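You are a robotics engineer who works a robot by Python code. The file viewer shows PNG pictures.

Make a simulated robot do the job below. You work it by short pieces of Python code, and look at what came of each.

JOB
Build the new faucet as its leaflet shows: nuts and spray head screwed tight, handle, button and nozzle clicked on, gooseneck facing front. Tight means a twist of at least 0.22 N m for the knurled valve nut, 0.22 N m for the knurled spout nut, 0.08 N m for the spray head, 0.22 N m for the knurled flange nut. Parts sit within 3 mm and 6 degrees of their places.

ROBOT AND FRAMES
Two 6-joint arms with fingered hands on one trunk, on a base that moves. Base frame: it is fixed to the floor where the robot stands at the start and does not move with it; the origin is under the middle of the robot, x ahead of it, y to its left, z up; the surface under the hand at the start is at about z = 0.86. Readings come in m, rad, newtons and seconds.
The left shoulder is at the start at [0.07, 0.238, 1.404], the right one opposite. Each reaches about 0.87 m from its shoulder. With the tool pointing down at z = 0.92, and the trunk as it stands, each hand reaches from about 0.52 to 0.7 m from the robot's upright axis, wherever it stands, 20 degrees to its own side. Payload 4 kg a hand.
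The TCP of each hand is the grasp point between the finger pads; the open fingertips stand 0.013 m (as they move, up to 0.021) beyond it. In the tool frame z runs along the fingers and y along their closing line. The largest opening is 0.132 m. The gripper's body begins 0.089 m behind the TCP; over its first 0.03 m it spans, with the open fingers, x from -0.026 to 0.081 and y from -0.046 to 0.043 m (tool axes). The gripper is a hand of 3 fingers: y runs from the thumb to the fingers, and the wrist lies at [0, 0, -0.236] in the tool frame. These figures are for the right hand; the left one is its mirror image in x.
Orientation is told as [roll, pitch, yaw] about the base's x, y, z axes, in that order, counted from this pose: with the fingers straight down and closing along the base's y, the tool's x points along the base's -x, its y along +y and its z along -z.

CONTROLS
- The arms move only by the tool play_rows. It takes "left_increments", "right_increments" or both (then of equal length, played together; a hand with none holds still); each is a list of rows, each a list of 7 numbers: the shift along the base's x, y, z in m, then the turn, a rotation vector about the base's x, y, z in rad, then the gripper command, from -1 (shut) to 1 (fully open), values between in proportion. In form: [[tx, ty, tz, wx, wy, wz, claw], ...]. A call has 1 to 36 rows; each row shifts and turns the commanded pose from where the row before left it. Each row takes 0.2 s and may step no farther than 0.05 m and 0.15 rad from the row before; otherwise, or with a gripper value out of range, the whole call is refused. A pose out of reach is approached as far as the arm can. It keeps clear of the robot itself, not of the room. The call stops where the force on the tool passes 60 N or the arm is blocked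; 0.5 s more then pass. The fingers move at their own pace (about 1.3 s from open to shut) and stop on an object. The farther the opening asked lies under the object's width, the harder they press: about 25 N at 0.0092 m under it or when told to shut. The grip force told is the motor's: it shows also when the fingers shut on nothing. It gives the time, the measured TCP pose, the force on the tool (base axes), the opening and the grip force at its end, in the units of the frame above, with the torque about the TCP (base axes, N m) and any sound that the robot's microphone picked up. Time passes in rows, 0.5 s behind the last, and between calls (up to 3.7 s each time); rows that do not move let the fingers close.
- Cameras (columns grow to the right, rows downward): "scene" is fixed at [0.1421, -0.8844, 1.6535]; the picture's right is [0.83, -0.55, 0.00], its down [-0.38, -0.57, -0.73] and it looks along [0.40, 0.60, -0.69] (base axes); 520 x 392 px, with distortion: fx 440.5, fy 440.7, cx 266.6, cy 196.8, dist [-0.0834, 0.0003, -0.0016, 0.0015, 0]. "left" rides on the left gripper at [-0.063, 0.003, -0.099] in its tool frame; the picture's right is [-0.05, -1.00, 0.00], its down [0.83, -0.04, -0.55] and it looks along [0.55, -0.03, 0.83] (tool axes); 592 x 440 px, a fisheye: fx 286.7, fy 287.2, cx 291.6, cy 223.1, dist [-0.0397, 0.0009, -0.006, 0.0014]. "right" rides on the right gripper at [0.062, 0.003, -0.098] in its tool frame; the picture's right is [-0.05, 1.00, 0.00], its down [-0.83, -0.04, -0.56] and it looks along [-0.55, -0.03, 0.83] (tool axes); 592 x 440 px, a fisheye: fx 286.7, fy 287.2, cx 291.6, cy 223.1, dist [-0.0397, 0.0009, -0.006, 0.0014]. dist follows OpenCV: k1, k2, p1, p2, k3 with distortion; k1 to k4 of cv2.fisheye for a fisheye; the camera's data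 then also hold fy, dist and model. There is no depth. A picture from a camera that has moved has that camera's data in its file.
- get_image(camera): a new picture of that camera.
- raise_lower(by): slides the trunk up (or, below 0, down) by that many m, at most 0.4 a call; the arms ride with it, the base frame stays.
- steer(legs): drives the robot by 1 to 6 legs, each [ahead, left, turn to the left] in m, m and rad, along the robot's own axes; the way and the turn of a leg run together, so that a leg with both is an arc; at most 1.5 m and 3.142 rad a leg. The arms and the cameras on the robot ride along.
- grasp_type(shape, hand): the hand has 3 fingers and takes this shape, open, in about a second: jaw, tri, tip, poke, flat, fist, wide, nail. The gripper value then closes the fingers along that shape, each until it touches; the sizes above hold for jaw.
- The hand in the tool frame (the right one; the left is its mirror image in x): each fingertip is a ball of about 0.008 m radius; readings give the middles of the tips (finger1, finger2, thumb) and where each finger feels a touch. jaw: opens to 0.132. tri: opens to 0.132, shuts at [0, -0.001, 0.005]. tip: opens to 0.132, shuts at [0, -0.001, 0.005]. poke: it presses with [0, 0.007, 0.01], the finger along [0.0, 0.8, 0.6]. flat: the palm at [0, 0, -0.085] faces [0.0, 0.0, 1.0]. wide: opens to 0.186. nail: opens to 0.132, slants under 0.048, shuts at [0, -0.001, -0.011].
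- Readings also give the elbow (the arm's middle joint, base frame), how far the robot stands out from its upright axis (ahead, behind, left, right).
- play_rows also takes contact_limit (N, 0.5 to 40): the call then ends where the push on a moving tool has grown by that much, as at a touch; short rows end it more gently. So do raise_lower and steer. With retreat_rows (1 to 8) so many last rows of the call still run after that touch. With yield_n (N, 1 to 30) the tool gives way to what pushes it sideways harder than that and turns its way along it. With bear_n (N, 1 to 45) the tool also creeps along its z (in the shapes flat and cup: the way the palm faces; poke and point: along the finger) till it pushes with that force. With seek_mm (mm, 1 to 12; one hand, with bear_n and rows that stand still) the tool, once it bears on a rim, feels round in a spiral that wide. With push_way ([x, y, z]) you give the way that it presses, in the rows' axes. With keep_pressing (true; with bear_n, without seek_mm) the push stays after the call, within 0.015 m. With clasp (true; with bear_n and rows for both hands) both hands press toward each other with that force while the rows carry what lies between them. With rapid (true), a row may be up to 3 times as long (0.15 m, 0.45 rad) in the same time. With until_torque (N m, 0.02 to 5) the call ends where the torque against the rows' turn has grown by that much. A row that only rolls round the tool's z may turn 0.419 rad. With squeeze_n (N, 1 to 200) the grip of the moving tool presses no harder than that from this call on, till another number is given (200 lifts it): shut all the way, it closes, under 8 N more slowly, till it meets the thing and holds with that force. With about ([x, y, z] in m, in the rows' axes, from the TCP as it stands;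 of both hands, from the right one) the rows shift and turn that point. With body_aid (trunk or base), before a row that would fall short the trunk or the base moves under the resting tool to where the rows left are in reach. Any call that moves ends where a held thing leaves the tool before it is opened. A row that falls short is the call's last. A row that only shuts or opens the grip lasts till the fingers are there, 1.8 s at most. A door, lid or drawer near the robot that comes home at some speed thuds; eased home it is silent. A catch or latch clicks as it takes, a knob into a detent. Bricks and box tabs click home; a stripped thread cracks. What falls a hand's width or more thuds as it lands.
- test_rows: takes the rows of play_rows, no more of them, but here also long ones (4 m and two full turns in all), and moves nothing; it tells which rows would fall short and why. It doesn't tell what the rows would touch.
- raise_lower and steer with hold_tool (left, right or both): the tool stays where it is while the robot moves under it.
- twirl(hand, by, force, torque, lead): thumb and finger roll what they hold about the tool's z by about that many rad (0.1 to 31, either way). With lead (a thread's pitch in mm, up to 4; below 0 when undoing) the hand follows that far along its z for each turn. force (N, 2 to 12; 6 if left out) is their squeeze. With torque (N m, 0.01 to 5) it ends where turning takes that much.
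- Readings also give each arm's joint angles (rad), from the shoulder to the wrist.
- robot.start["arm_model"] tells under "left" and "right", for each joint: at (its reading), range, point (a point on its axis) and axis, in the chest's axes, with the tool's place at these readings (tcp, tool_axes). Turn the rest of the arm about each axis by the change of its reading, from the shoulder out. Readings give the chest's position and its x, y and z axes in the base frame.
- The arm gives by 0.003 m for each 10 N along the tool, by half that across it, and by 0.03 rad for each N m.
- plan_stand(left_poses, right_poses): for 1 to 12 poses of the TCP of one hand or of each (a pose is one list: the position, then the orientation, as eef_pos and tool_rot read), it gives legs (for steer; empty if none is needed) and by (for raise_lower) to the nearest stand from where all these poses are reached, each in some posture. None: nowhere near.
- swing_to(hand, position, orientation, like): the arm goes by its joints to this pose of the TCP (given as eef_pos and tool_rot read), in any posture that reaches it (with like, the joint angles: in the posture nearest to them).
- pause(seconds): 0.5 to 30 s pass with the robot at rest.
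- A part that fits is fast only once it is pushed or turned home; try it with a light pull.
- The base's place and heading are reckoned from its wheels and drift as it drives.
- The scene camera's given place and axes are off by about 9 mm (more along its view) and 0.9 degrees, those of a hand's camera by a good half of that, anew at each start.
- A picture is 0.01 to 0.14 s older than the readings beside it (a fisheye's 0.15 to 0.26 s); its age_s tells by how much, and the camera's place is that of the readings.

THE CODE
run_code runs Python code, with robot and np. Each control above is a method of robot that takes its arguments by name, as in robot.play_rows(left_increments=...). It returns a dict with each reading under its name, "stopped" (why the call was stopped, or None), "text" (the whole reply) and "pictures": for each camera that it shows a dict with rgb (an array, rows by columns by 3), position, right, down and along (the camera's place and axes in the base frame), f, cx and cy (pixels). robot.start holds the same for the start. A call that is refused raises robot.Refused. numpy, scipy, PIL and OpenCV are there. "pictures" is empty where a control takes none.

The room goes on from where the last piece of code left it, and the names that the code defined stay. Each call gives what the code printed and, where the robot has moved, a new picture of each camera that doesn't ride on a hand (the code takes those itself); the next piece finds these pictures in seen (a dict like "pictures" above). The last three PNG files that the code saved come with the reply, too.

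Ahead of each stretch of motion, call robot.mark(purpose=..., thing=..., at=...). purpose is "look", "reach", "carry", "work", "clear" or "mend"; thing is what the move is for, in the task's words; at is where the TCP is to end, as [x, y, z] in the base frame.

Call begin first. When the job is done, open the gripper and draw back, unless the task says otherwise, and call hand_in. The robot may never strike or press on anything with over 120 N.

Request:
begin()

```text
The code runs in /workdir/runs/start0.
time_s: 0.0
left_eef_pos: [0.6375, 0.0918, 1.0269]
left_tool_rot: [0.001, 0.001, -0.001]
left_wrist_force: [0.1, 0.0, -0.4]
left_moment: [-0.01, 0.01, -0.01]
left_width: 0.1319
left_grasp_force: 0.0
left_shape: jaw
left_fingertips: [[-0.012, 0.0736, 0.0054], [0.0126, 0.074, 0.0048], [0.0006, -0.0751, 0.0042]]
left_joint angles: [0.874, -0.269, 0.0, 0.888, -0.175, -1.777, 1.744]
left_elbow: [0.3242, 0.1514, 1.2301]
right_eef_pos: [0.3601, -0.3947, 1.2667]
right_tool_rot: [0.001, 0.001, -0.001]
right_wrist_force: [-0.4, -0.9, 0.0]
right_moment: [0.02, 0.04, 0.04]
right_width: 0.1316
right_grasp_force: 0.0
right_shape: jaw
right_fingertips: [[0.0124, 0.0741, 0.0053], [-0.0116, 0.0744, 0.0055], [-0.0007, -0.0747, 0.0038]]
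right_joint angles: [0.234, 1.77, 0.0, 2.204, -1.274, 1.642, 2.192]
right_elbow: [0.0849, -0.5524, 1.4739]
trunk travel left (down, up): [-0.85, 0.09]
robot x, y, heading: [-0.0049, 0.0033, -0.001]
stands out: [0.726, 0.235, 0.303, 0.628]
chest position: [0.0038, -0.0002, 1.4053]
chest axes: [[1.0, 0.0, -0.0026], [0.0, 1.0, 0.0014], [0.0026, -0.0014, 1.0]]
at 0 s; pictures: scene
```

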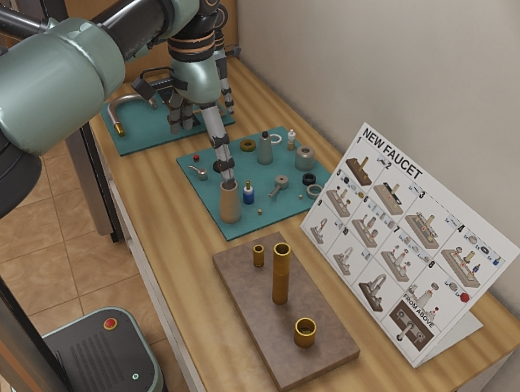

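```python
from PIL import Image
import cv2, json
print(robot.start.keys())
def save(p,name,scale=1):
    im=Image.fromarray(p['rgb'])
    if scale!=1: im=im.resize((int(im.width*scale),int(im.height*scale)),Image.LANCZOS)
    im.save(name)
P={}
for c in ['scene','left','right']:
    r=robot.get_image(camera=c)
    print(r.keys())
    p=r['pictures'][c]; P[c]=p
    print({k:v for k,v in p.items() if k!='rgb'})
    save(p,c+'.png',2)
print(robot.start['arm_model'])
```

```text
dict_keys(['stopped', 'text', 'time_s', 'left_eef_pos', 'left_tool_rot', 'left_wrist_force', 'left_moment', 'left_width', 'left_grasp_force', 'left_shape', 'left_fingertips', 'left_joint angles', 'left_elbow', 'right_eef_pos', 'right_tool_rot', 'right_wrist_force', 'right_moment', 'right_width', 'right_grasp_force', 'right_shape', 'right_fingertips', 'right_joint angles', 'right_elbow', 'trunk travel left (down, up)', 'robot x, y, heading', 'stands out', 'chest position', 'chest axes', 'pictures', 'arm_model'])
dict_keys(['stopped', 'text', 'taken', 'pictures'])
{'position': array([ 0.1421, -0.8844,  1.6535]), 'right': array([ 0.832 , -0.5548,  0.    ]), 'down': array([-0.3816, -0.5722, -0.7259]), 'along': array([ 0.4027,  0.6039, -0.6878]), 'f': 440.5, 'cx': 266.6, 'cy': 196.8, 'fy': 440.7, 'dist': array([-0.0834,  0.0003, -0.0016,  0.0015,  0.    ]), 'model': 'radial', 'age_s': 0.1}
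dict_keys(['stopped', 'text', 'taken', 'pictures'])
{'position': array([0.7004, 0.0947, 1.1258]), 'right': array([ 0.052 , -0.9986, -0.0023]), 'down': array([-0.8296, -0.0444,  0.5566]), 'along': array([-0.5559, -0.027 , -0.8308]), 'f': 286.7, 'cx': 291.6, 'cy': 223.1, 'fy': 287.2, 'dist': array([-0.0397,  0.0009, -0.006 ,  0.0014]), 'model': 'fisheye', 'age_s': 0.226}
dict_keys(['stopped', 'text', 'taken', 'pictures'])
{'position': array([ 0.2983, -0.3898,  1.3657]), 'right': array([ 5.290e-02,  9.986e-01, -9.000e-04]), 'down': array([ 0.8311, -0.0436,  0.5545]), 'along': array([ 0.5537, -0.0301, -0.8322]), 'f': 286.7, 'cx': 291.6, 'cy': 223.1, 'fy': 287.2, 'dist': array([-0.0397,  0.0009, -0.006 ,  0.0014]), 'model': 'fisheye', 'age_s': 0.247}
{'left': {'at': [0.87476, -0.26913, 0.0, 0.88802, -0.17471, -1.77605, 1.74341], 'range': [[-1.15192, 2.96706], [-0.40143, 2.56563], [0.0, 0.0], [0.03491, 2.51327], [-2.86234, 2.86234], [-2.00713, 2.00713], [-3.00197, 3.00197]], 'point': [[0.0664, 0.1698, 0.0004], [0.0664, 0.2396, 0.0003], [0.1377, 0.214, -0.0589], [0.3232, 0.1541, -0.1741], [0.4256, 0.131, -0.1819], [0.6323, 0.0951, -0.1373], [0.6325, 0.095, -0.1923]], 'axis': [[0.0, -1.0, 0.0014], [0.6392, 0.0011, 0.769], [0.0, 0.0, 0.0], [-0.2044, -0.9638, 0.1713], [-0.9637, 0.1675, -0.208], [-0.1715, -0.9852, 0.0012], [-0.0039, 0.0019, 1.0]], 'slides': [False, False, False, False, False, False, False], 'tcp': [0.6332, 0.0946, -0.3737], 'tool_axes': [[-1.0, -0.0003, -0.0039], [-0.0003, 1.0, -0.0019], [0.0039, -0.0019, -1.0]]}, 'right': {'at': [0.2344, 1.77029, 0.0, 2.20487, -1.27392, 1.64305, 2.19213], 'range': [[-1.15192, 2.96706], [-0.40143, 2.56563], [0.0, 0.0], [0.03491, 2.51327], [-2.86234, 2.86234], [-2.00713, 2.00713], [-3.00197, 3.00197]], 'point': [[0.0664, -0.1659, 0.0008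], [0.0664, -0.2357, 0.0009], [0.0619, -0.33, 0.0196], [0.0806, -0.5498, 0.0701], [0.1785, -0.5148, 0.0865], [0.3524, -0.3902, 0.1024], [0.3526, -0.3903, 0.0474]], 'axis': [[0.0, -1.0, 0.0014], [-0.972, -0.0003, -0.2348], [0.0, 0.0, 0.0], [-0.2302, 0.1995, 0.9525], [0.8107, 0.5808, 0.0743], [-0.5822, 0.8131, -0.0038], [0.0039, -0.0019, -1.0]], 'slides': [False, False, False, False, False, False, False], 'tcp': [0.3533, -0.3907, -0.1339], 'tool_axes': [[-1.0, -0.0001, -0.0039], [-0.0001, 1.0, -0.0019], [0.0039, -0.0019, -1.0]]}}
at 0 s; pictures: scene.png, left.png, right.png
```

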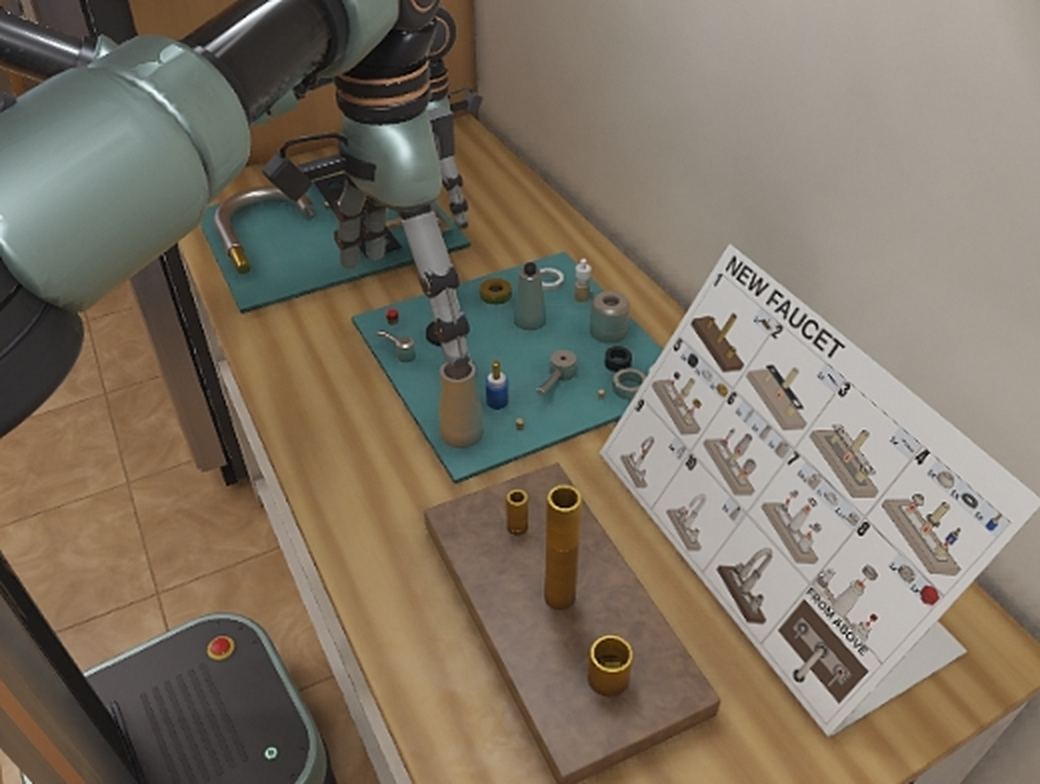

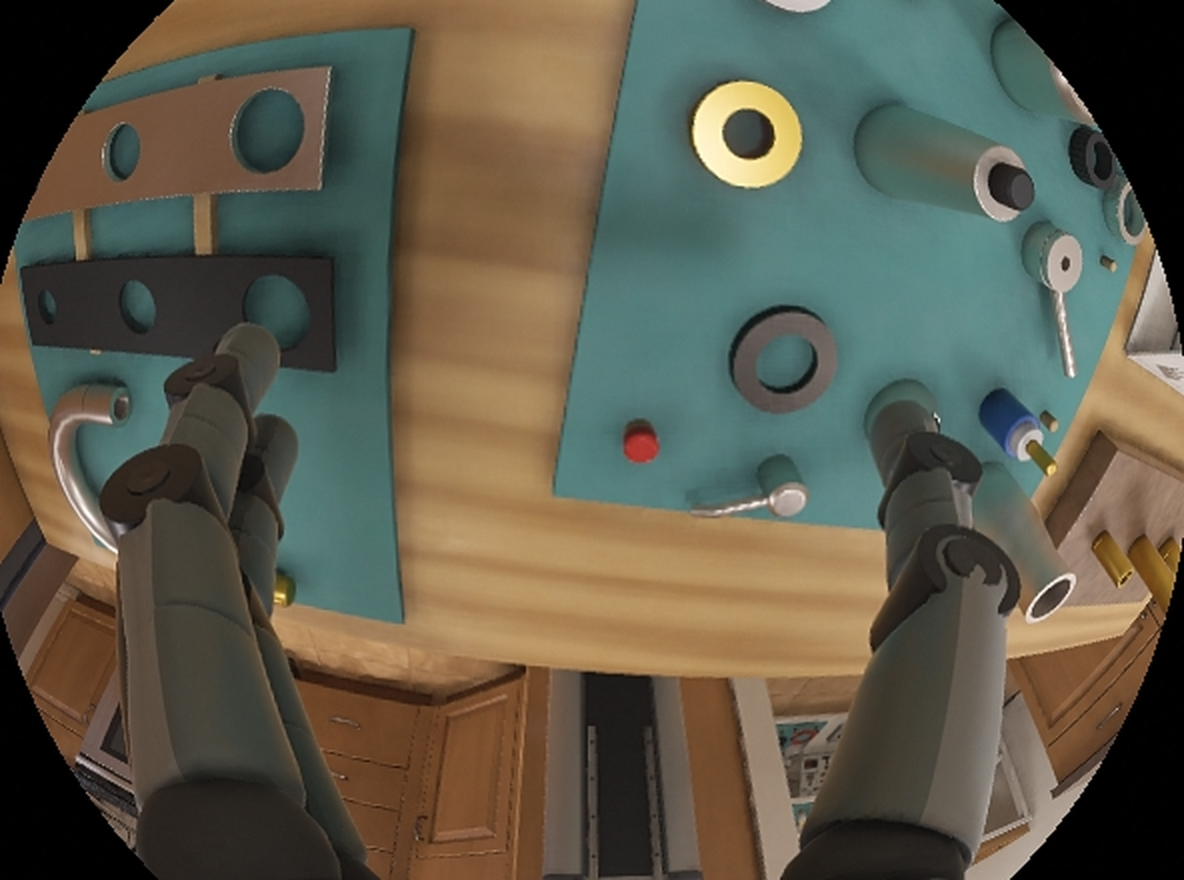

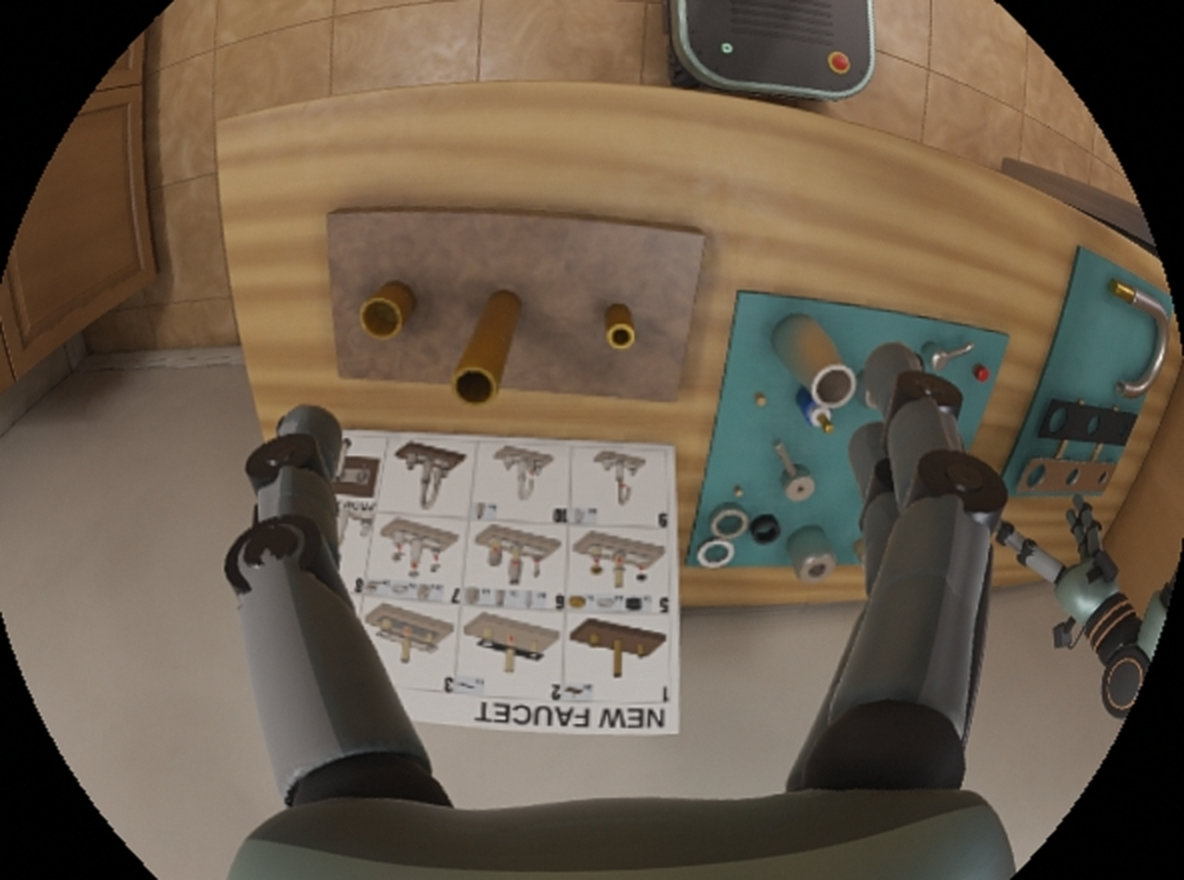

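```python
from scipy.spatial.transform import Rotation as Rot
def camR(p): return np.stack([p['right'],p['down'],p['along']],1)
def K(p): return np.array([[p['f'],0,p['cx']],[0,p['fy'],p['cy']],[0,0,1.]])
def proj(p,X):
    X=np.asarray(X,float); sh=X.shape[:-1]; X=X.reshape(-1,3)
    c=(X-p['position'])@camR(p)
    d=p['dist']
    if p['model']=='fisheye':
        r=np.hypot(c[:,0],c[:,1]); th=np.arctan2(r,c[:,2])
        td=th*(1+d[0]*th**2+d[1]*th**4+d[2]*th**6+d[3]*th**8)
        s=td/np.maximum(r,1e-12); x=c[:,0]*s; y=c[:,1]*s
    else:
        a=c[:,0]/c[:,2]; b=c[:,1]/c[:,2]; r2=a*a+b*b
        k=1+d[0]*r2+d[1]*r2**2+d[4]*r2**3
        x=a*k+2*d[2]*a*b+d[3]*(r2+2*a*a); y=b*k+d[2]*(r2+2*b*b)+2*d[3]*a*b
    return np.stack([p['f']*x+p['cx'],p['fy']*y+p['cy']],-1).reshape(sh+(2,))
def ray(p,uv):
    uv=np.asarray(uv,float); sh=uv.shape[:-1]; uv=uv.reshape(-1,2)
    d=p['dist']
    if p['model']=='fisheye':
        x=(uv[:,0]-p['cx'])/p['f']; y=(uv[:,1]-p['cy'])/p['fy']; td=np.hypot(x,y); th=td.copy()
        for i in range(20):
            f=th*(1+d[0]*th**2+d[1]*th**4+d[2]*th**6+d[3]*th**8)-td
            df=1+3*d[0]*th**2+5*d[1]*th**4+7*d[2]*th**6+9*d[3]*th**8
            th-=f/df
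        s=np.sin(th)/np.maximum(td,1e-12); c=np.stack([x*s,y*s,np.cos(th)],1)
    else:
        u=cv2.undistortPoints(uv.reshape(-1,1,2),K(p),np.array(d)).reshape(-1,2)
        c=np.c_[u,np.ones(len(u))]; c/=np.linalg.norm(c,axis=1,keepdims=True)
    return (c@camR(p).T).reshape(sh+(3,))
def onz(p,uv,z):
    r=ray(p,uv); t=(z-p['position'][2])/r[...,2]
    return p['position']+r*t[...,None]
def tri(obs):
    A=np.zeros((3,3)); b=np.zeros(3)
    for p,uv in obs:
        r=ray(p,uv); M=np.eye(3)-np.outer(r,r); A+=M; b+=M@p['position']
    X=np.linalg.solve(A,b)
    return X,[np.round(proj(p,X)-np.array(uv),1) for p,uv in obs]
def crop(p,x0,y0,x1,y1,s,name,grid=True):
    im=cv2.resize(p['rgb'][y0:y1,x0:x1],None,fx=s,fy=s,interpolation=cv2.INTER_CUBIC)
    im=np.ascontiguousarray(im)
    if grid:
        st=10 if s>=6 else 20
        for x in range((x0//st+1)*st,x1,st):
            X=int((x-x0+.5)*s); cv2.line(im,(X,0),(X,8),(255,255,0),1); cv2.putText(im,str(x),(X-12,20),0,.4,(255,255,0),1)
        for y in range((y0//st+1)*st,y1,st):
            Y=int((y-y0+.5)*s); cv2.line(im,(0,Y),(8,Y),(255,255,0),1); cv2.putText(im,str(y),(10,Y+4),0,.4,(255,255,0),1)
    Image.fromarray(im).save(name)
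def warp_plane(p,O,U,V,W,H):
    a,b=np.meshgrid((np.arange(W)+.5)/W,(np.arange(H)+.5)/H)
    X=O+a[...,None]*U+b[...,None]*V
    uv=proj(p,X).astype(np.float32)
    return cv2.remap(p['rgb'],uv[...,0],uv[...,1],cv2.INTER_CUBIC)
S=P['scene']; R0=P['right']; L0=P['left']
TL,e=tri([(S,(364.5,122)),(R0,(339,366.5))]);print(TL,e)
BL,e=tri([(S,(300,226.5)),(R0,(337.5,223))]);print(BL,e)
# homography on undistorted scene
def und(p,uv): 
    c=ray(p,uv)@camR(p); return c[...,:2]/c[...,2:]
src=und(S,np.array([(364.5,122),(524,253),(415,367.5),(300,226.5)]))
W,H=1400,1100
Hm=cv2.getPerspectiveTransform(np.float32([[0,0],[W,0],[W,H],[0,H]]),np.float32(src))
a,b=np.meshgrid(np.arange(W),np.arange(H)); q=np.stack([a,b,np.ones_like(a)],-1)@Hm.T
X=S['position']+(q/q[...,2:])@camR(S).T
uv=proj(S,X).astype(np.float32)
Image.fromarray(cv2.remap(S['rgb'],uv[...,0],uv[...,1],cv2.INTER_CUBIC)).save('leaf_s.png')
im=cv2.resize(R0['rgb'][205:375,160:350][::-1,::-1],None,fx=7,fy=7,interpolation=cv2.INTER_CUBIC);Image.fromarray(im).save('leaf_r.png')
crop(S,165,110,345,250,7,'mat_s.png')
```

```text
[ 0.76601071 -0.33262431  1.12189598] [array([ 0.3, -2.7]), array([-1.5, -2.7])]
[ 0.63141964 -0.31128214  0.85404013] [array([ 2.5, -3.3]), array([-0.8, -4.7])]
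at 0 s; pictures: leaf_s.png, leaf_r.png, mat_s.png
```

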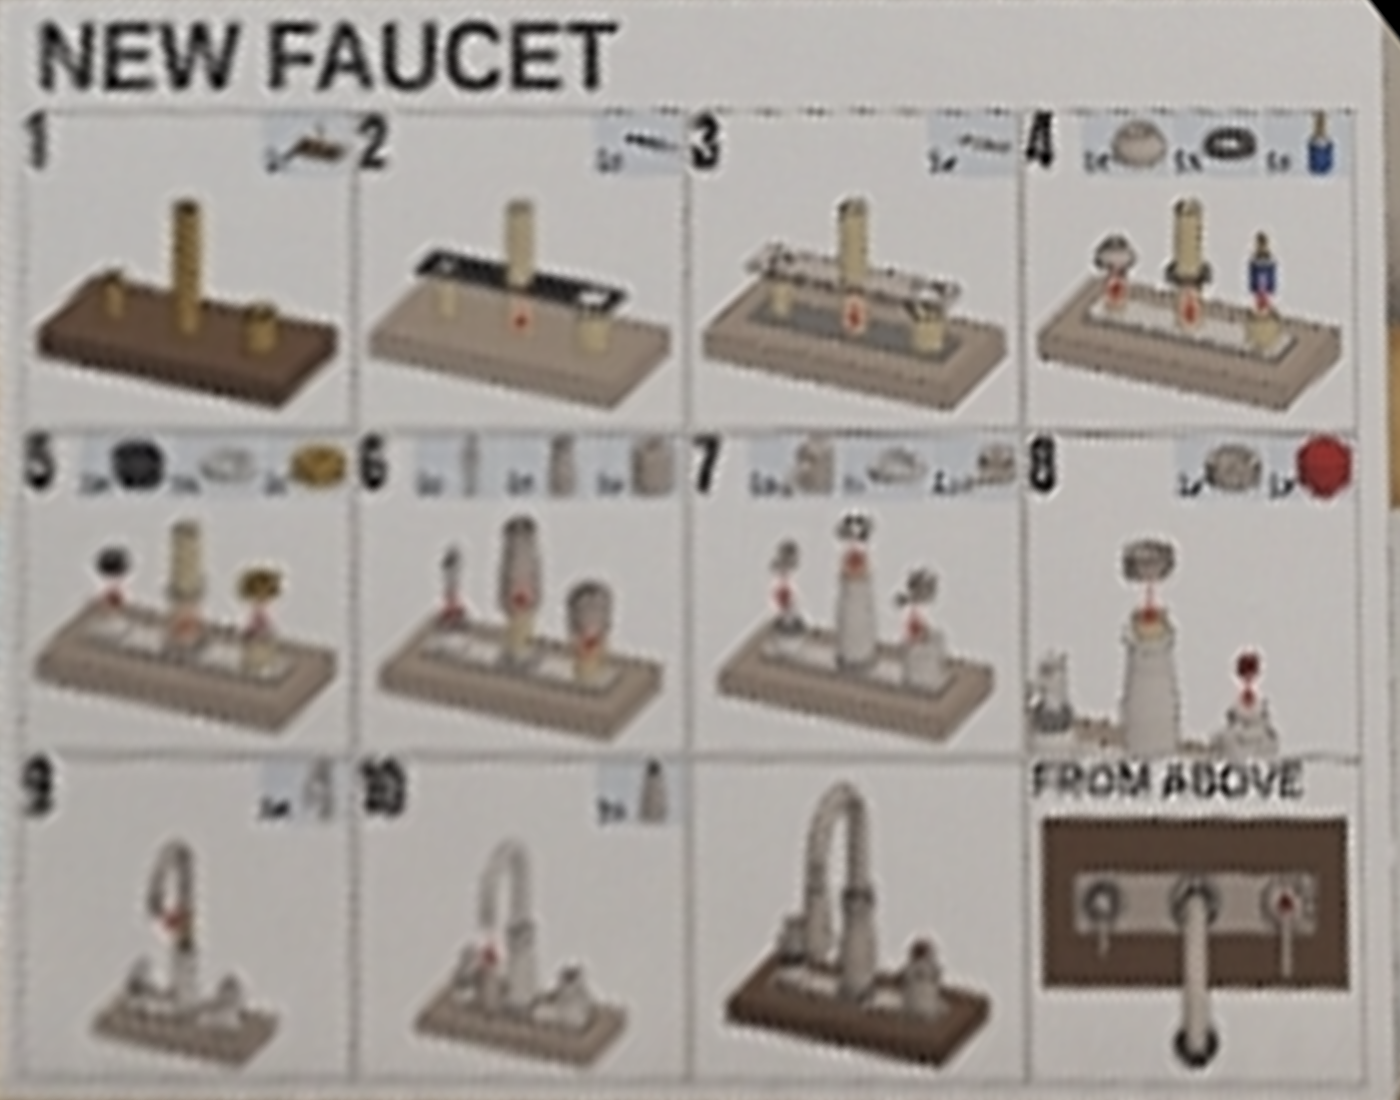

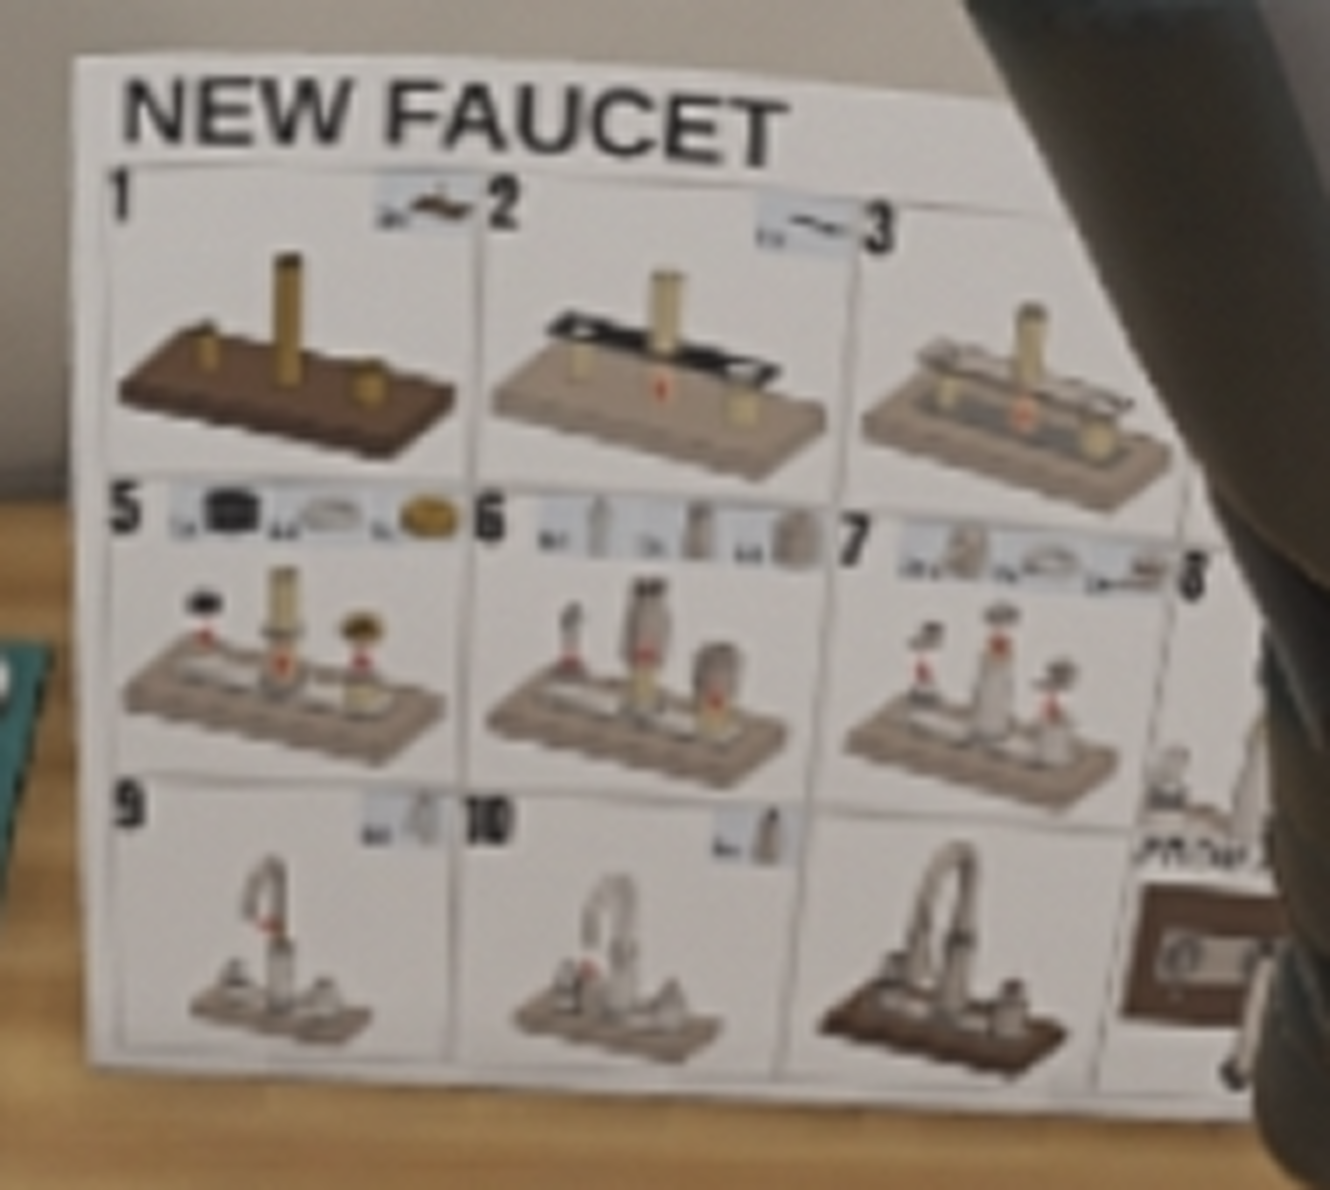

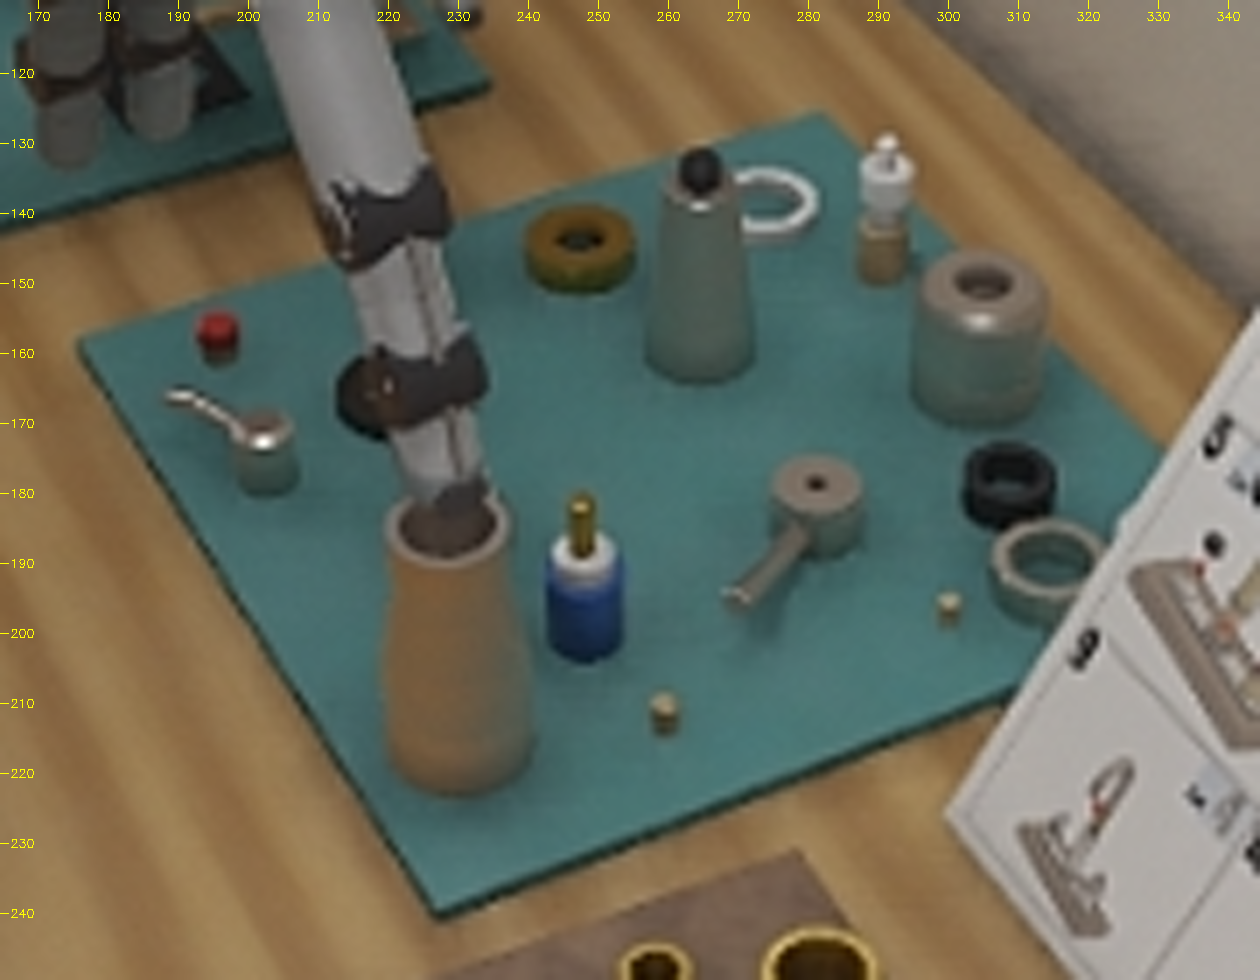

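```python
def getavg(c,n=4):
    ps=[robot.get_image(camera=c)['pictures'][c] for i in range(n)]
    p=dict(ps[-1]); p['rgb']=np.round(np.mean([q['rgb'].astype(float) for q in ps],0)).astype(np.uint8); return p
S=getavg('scene',8);R0=getavg('right',8);L0=getavg('left',8)
crop(R0,335,115,592,305,5,'a.png')
crop(L0,270,0,592,330,4,'b.png')
crop(L0,0,0,230,330,4,'c.png')
```

```text
at 0 s; pictures: a.png, b.png, c.png
```

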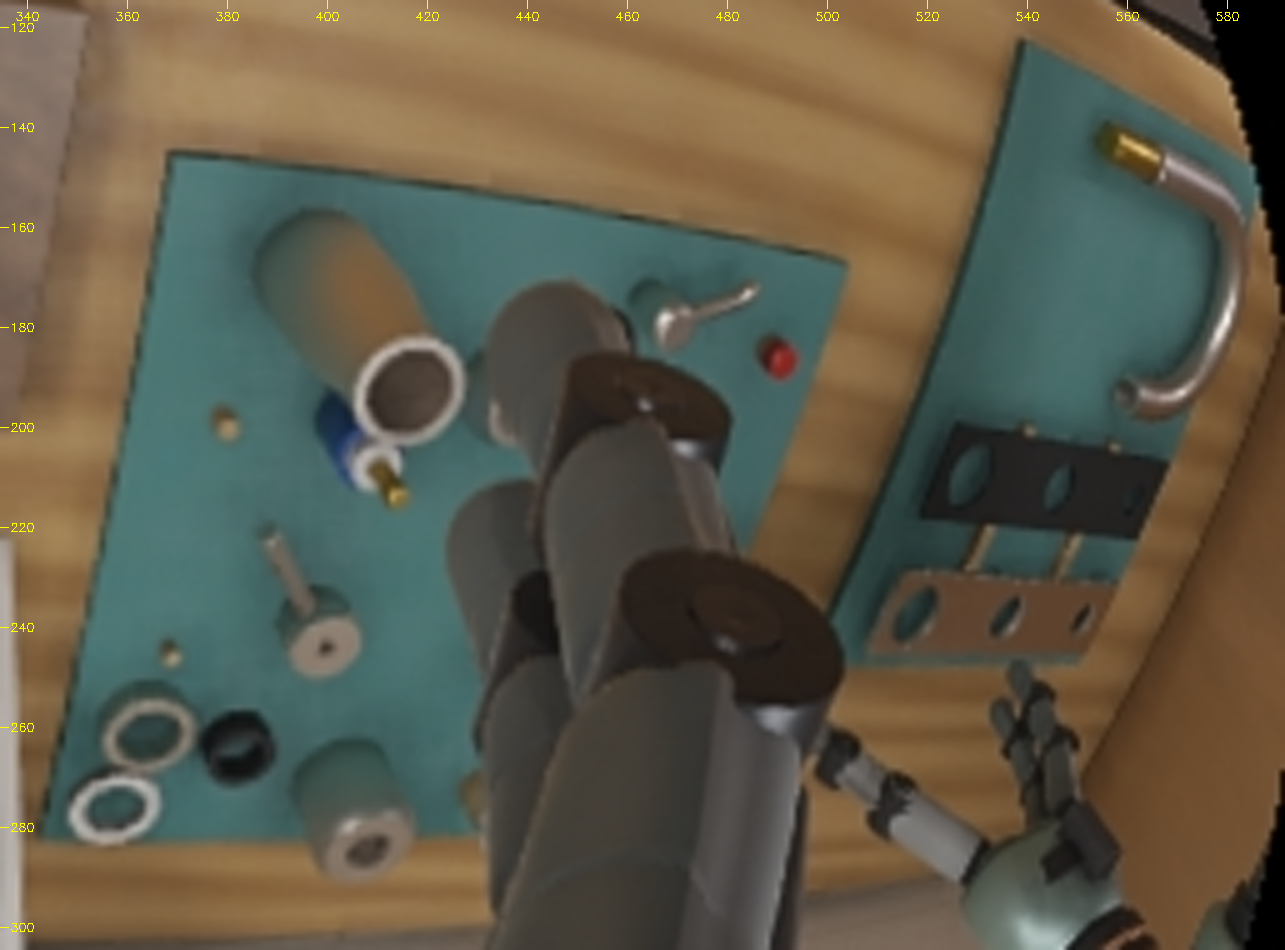

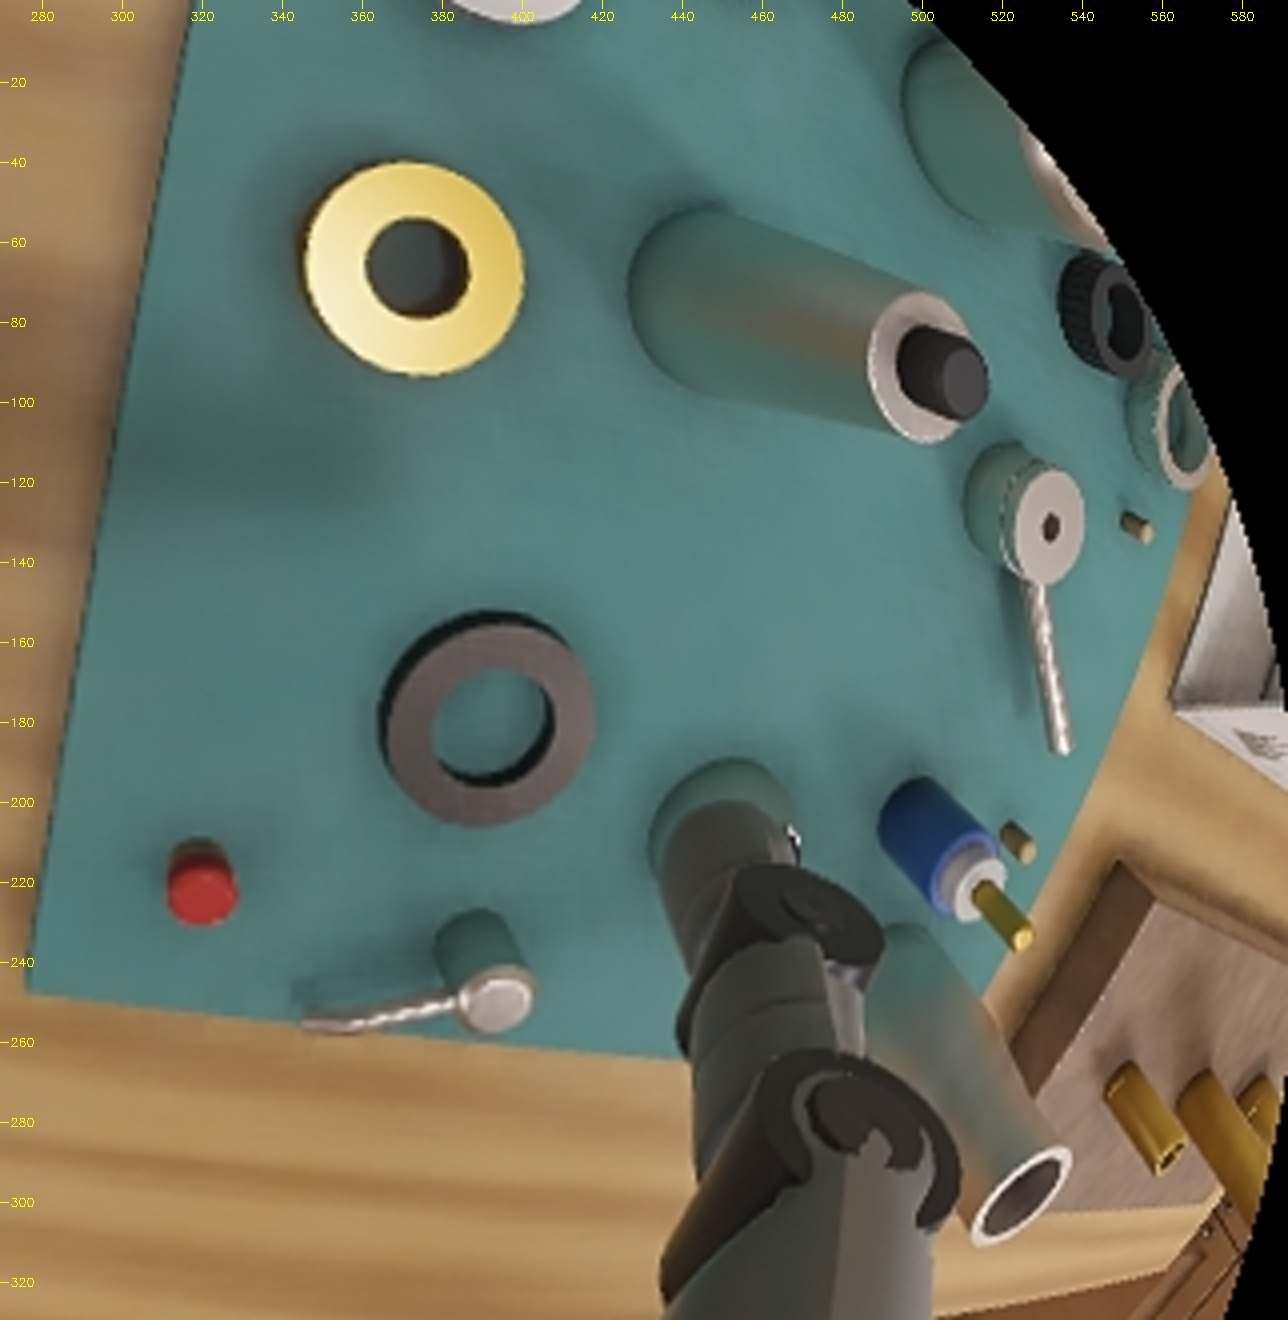

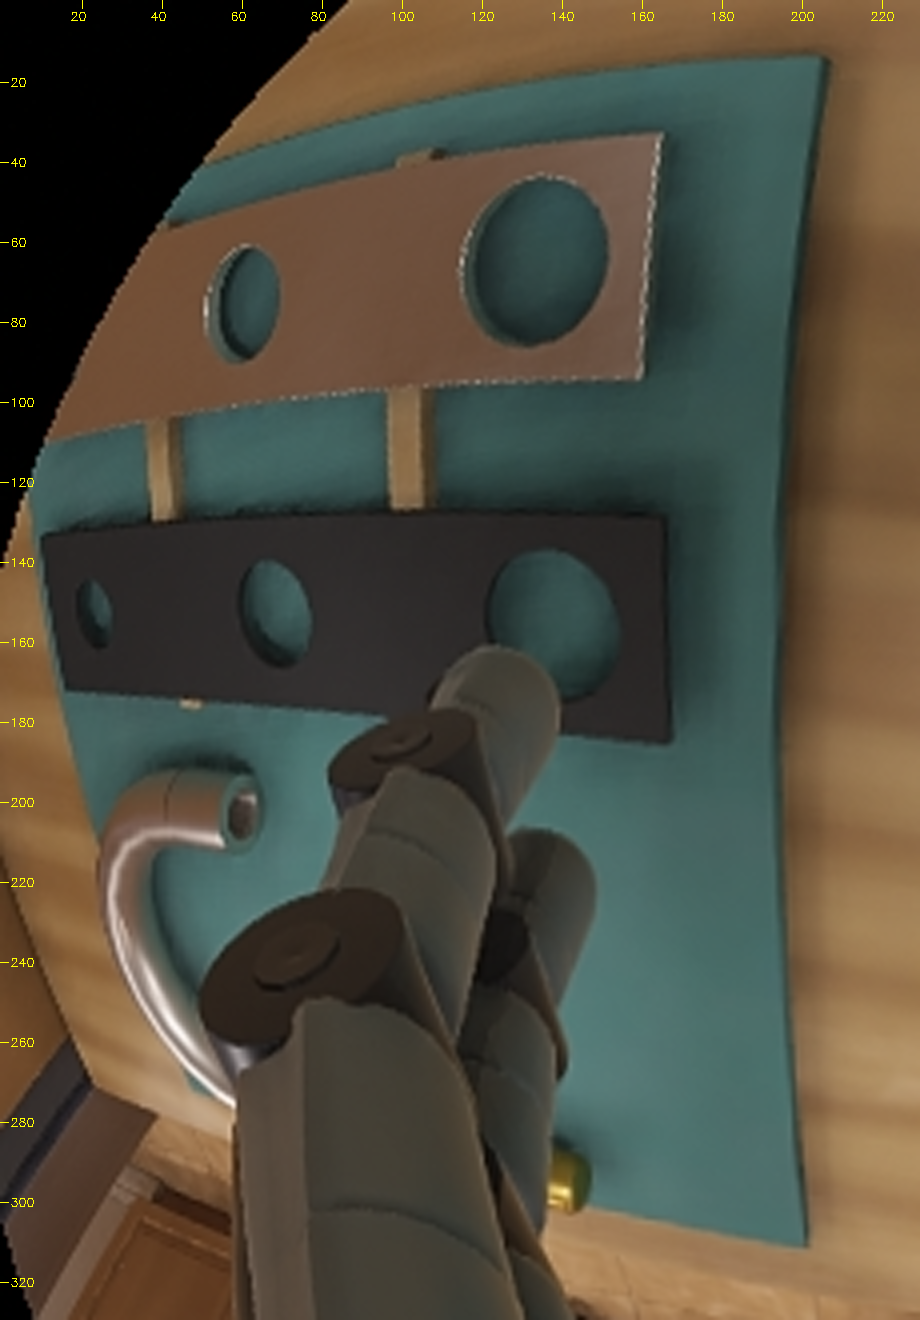

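```python
crop(R0,155,90,365,215,6,'a.png')
crop(S,205,225,370,392,6,'b.png')
crop(S,95,70,245,165,8,'c.png')
```

```text
at 0 s; pictures: a.png, b.png, c.png
```

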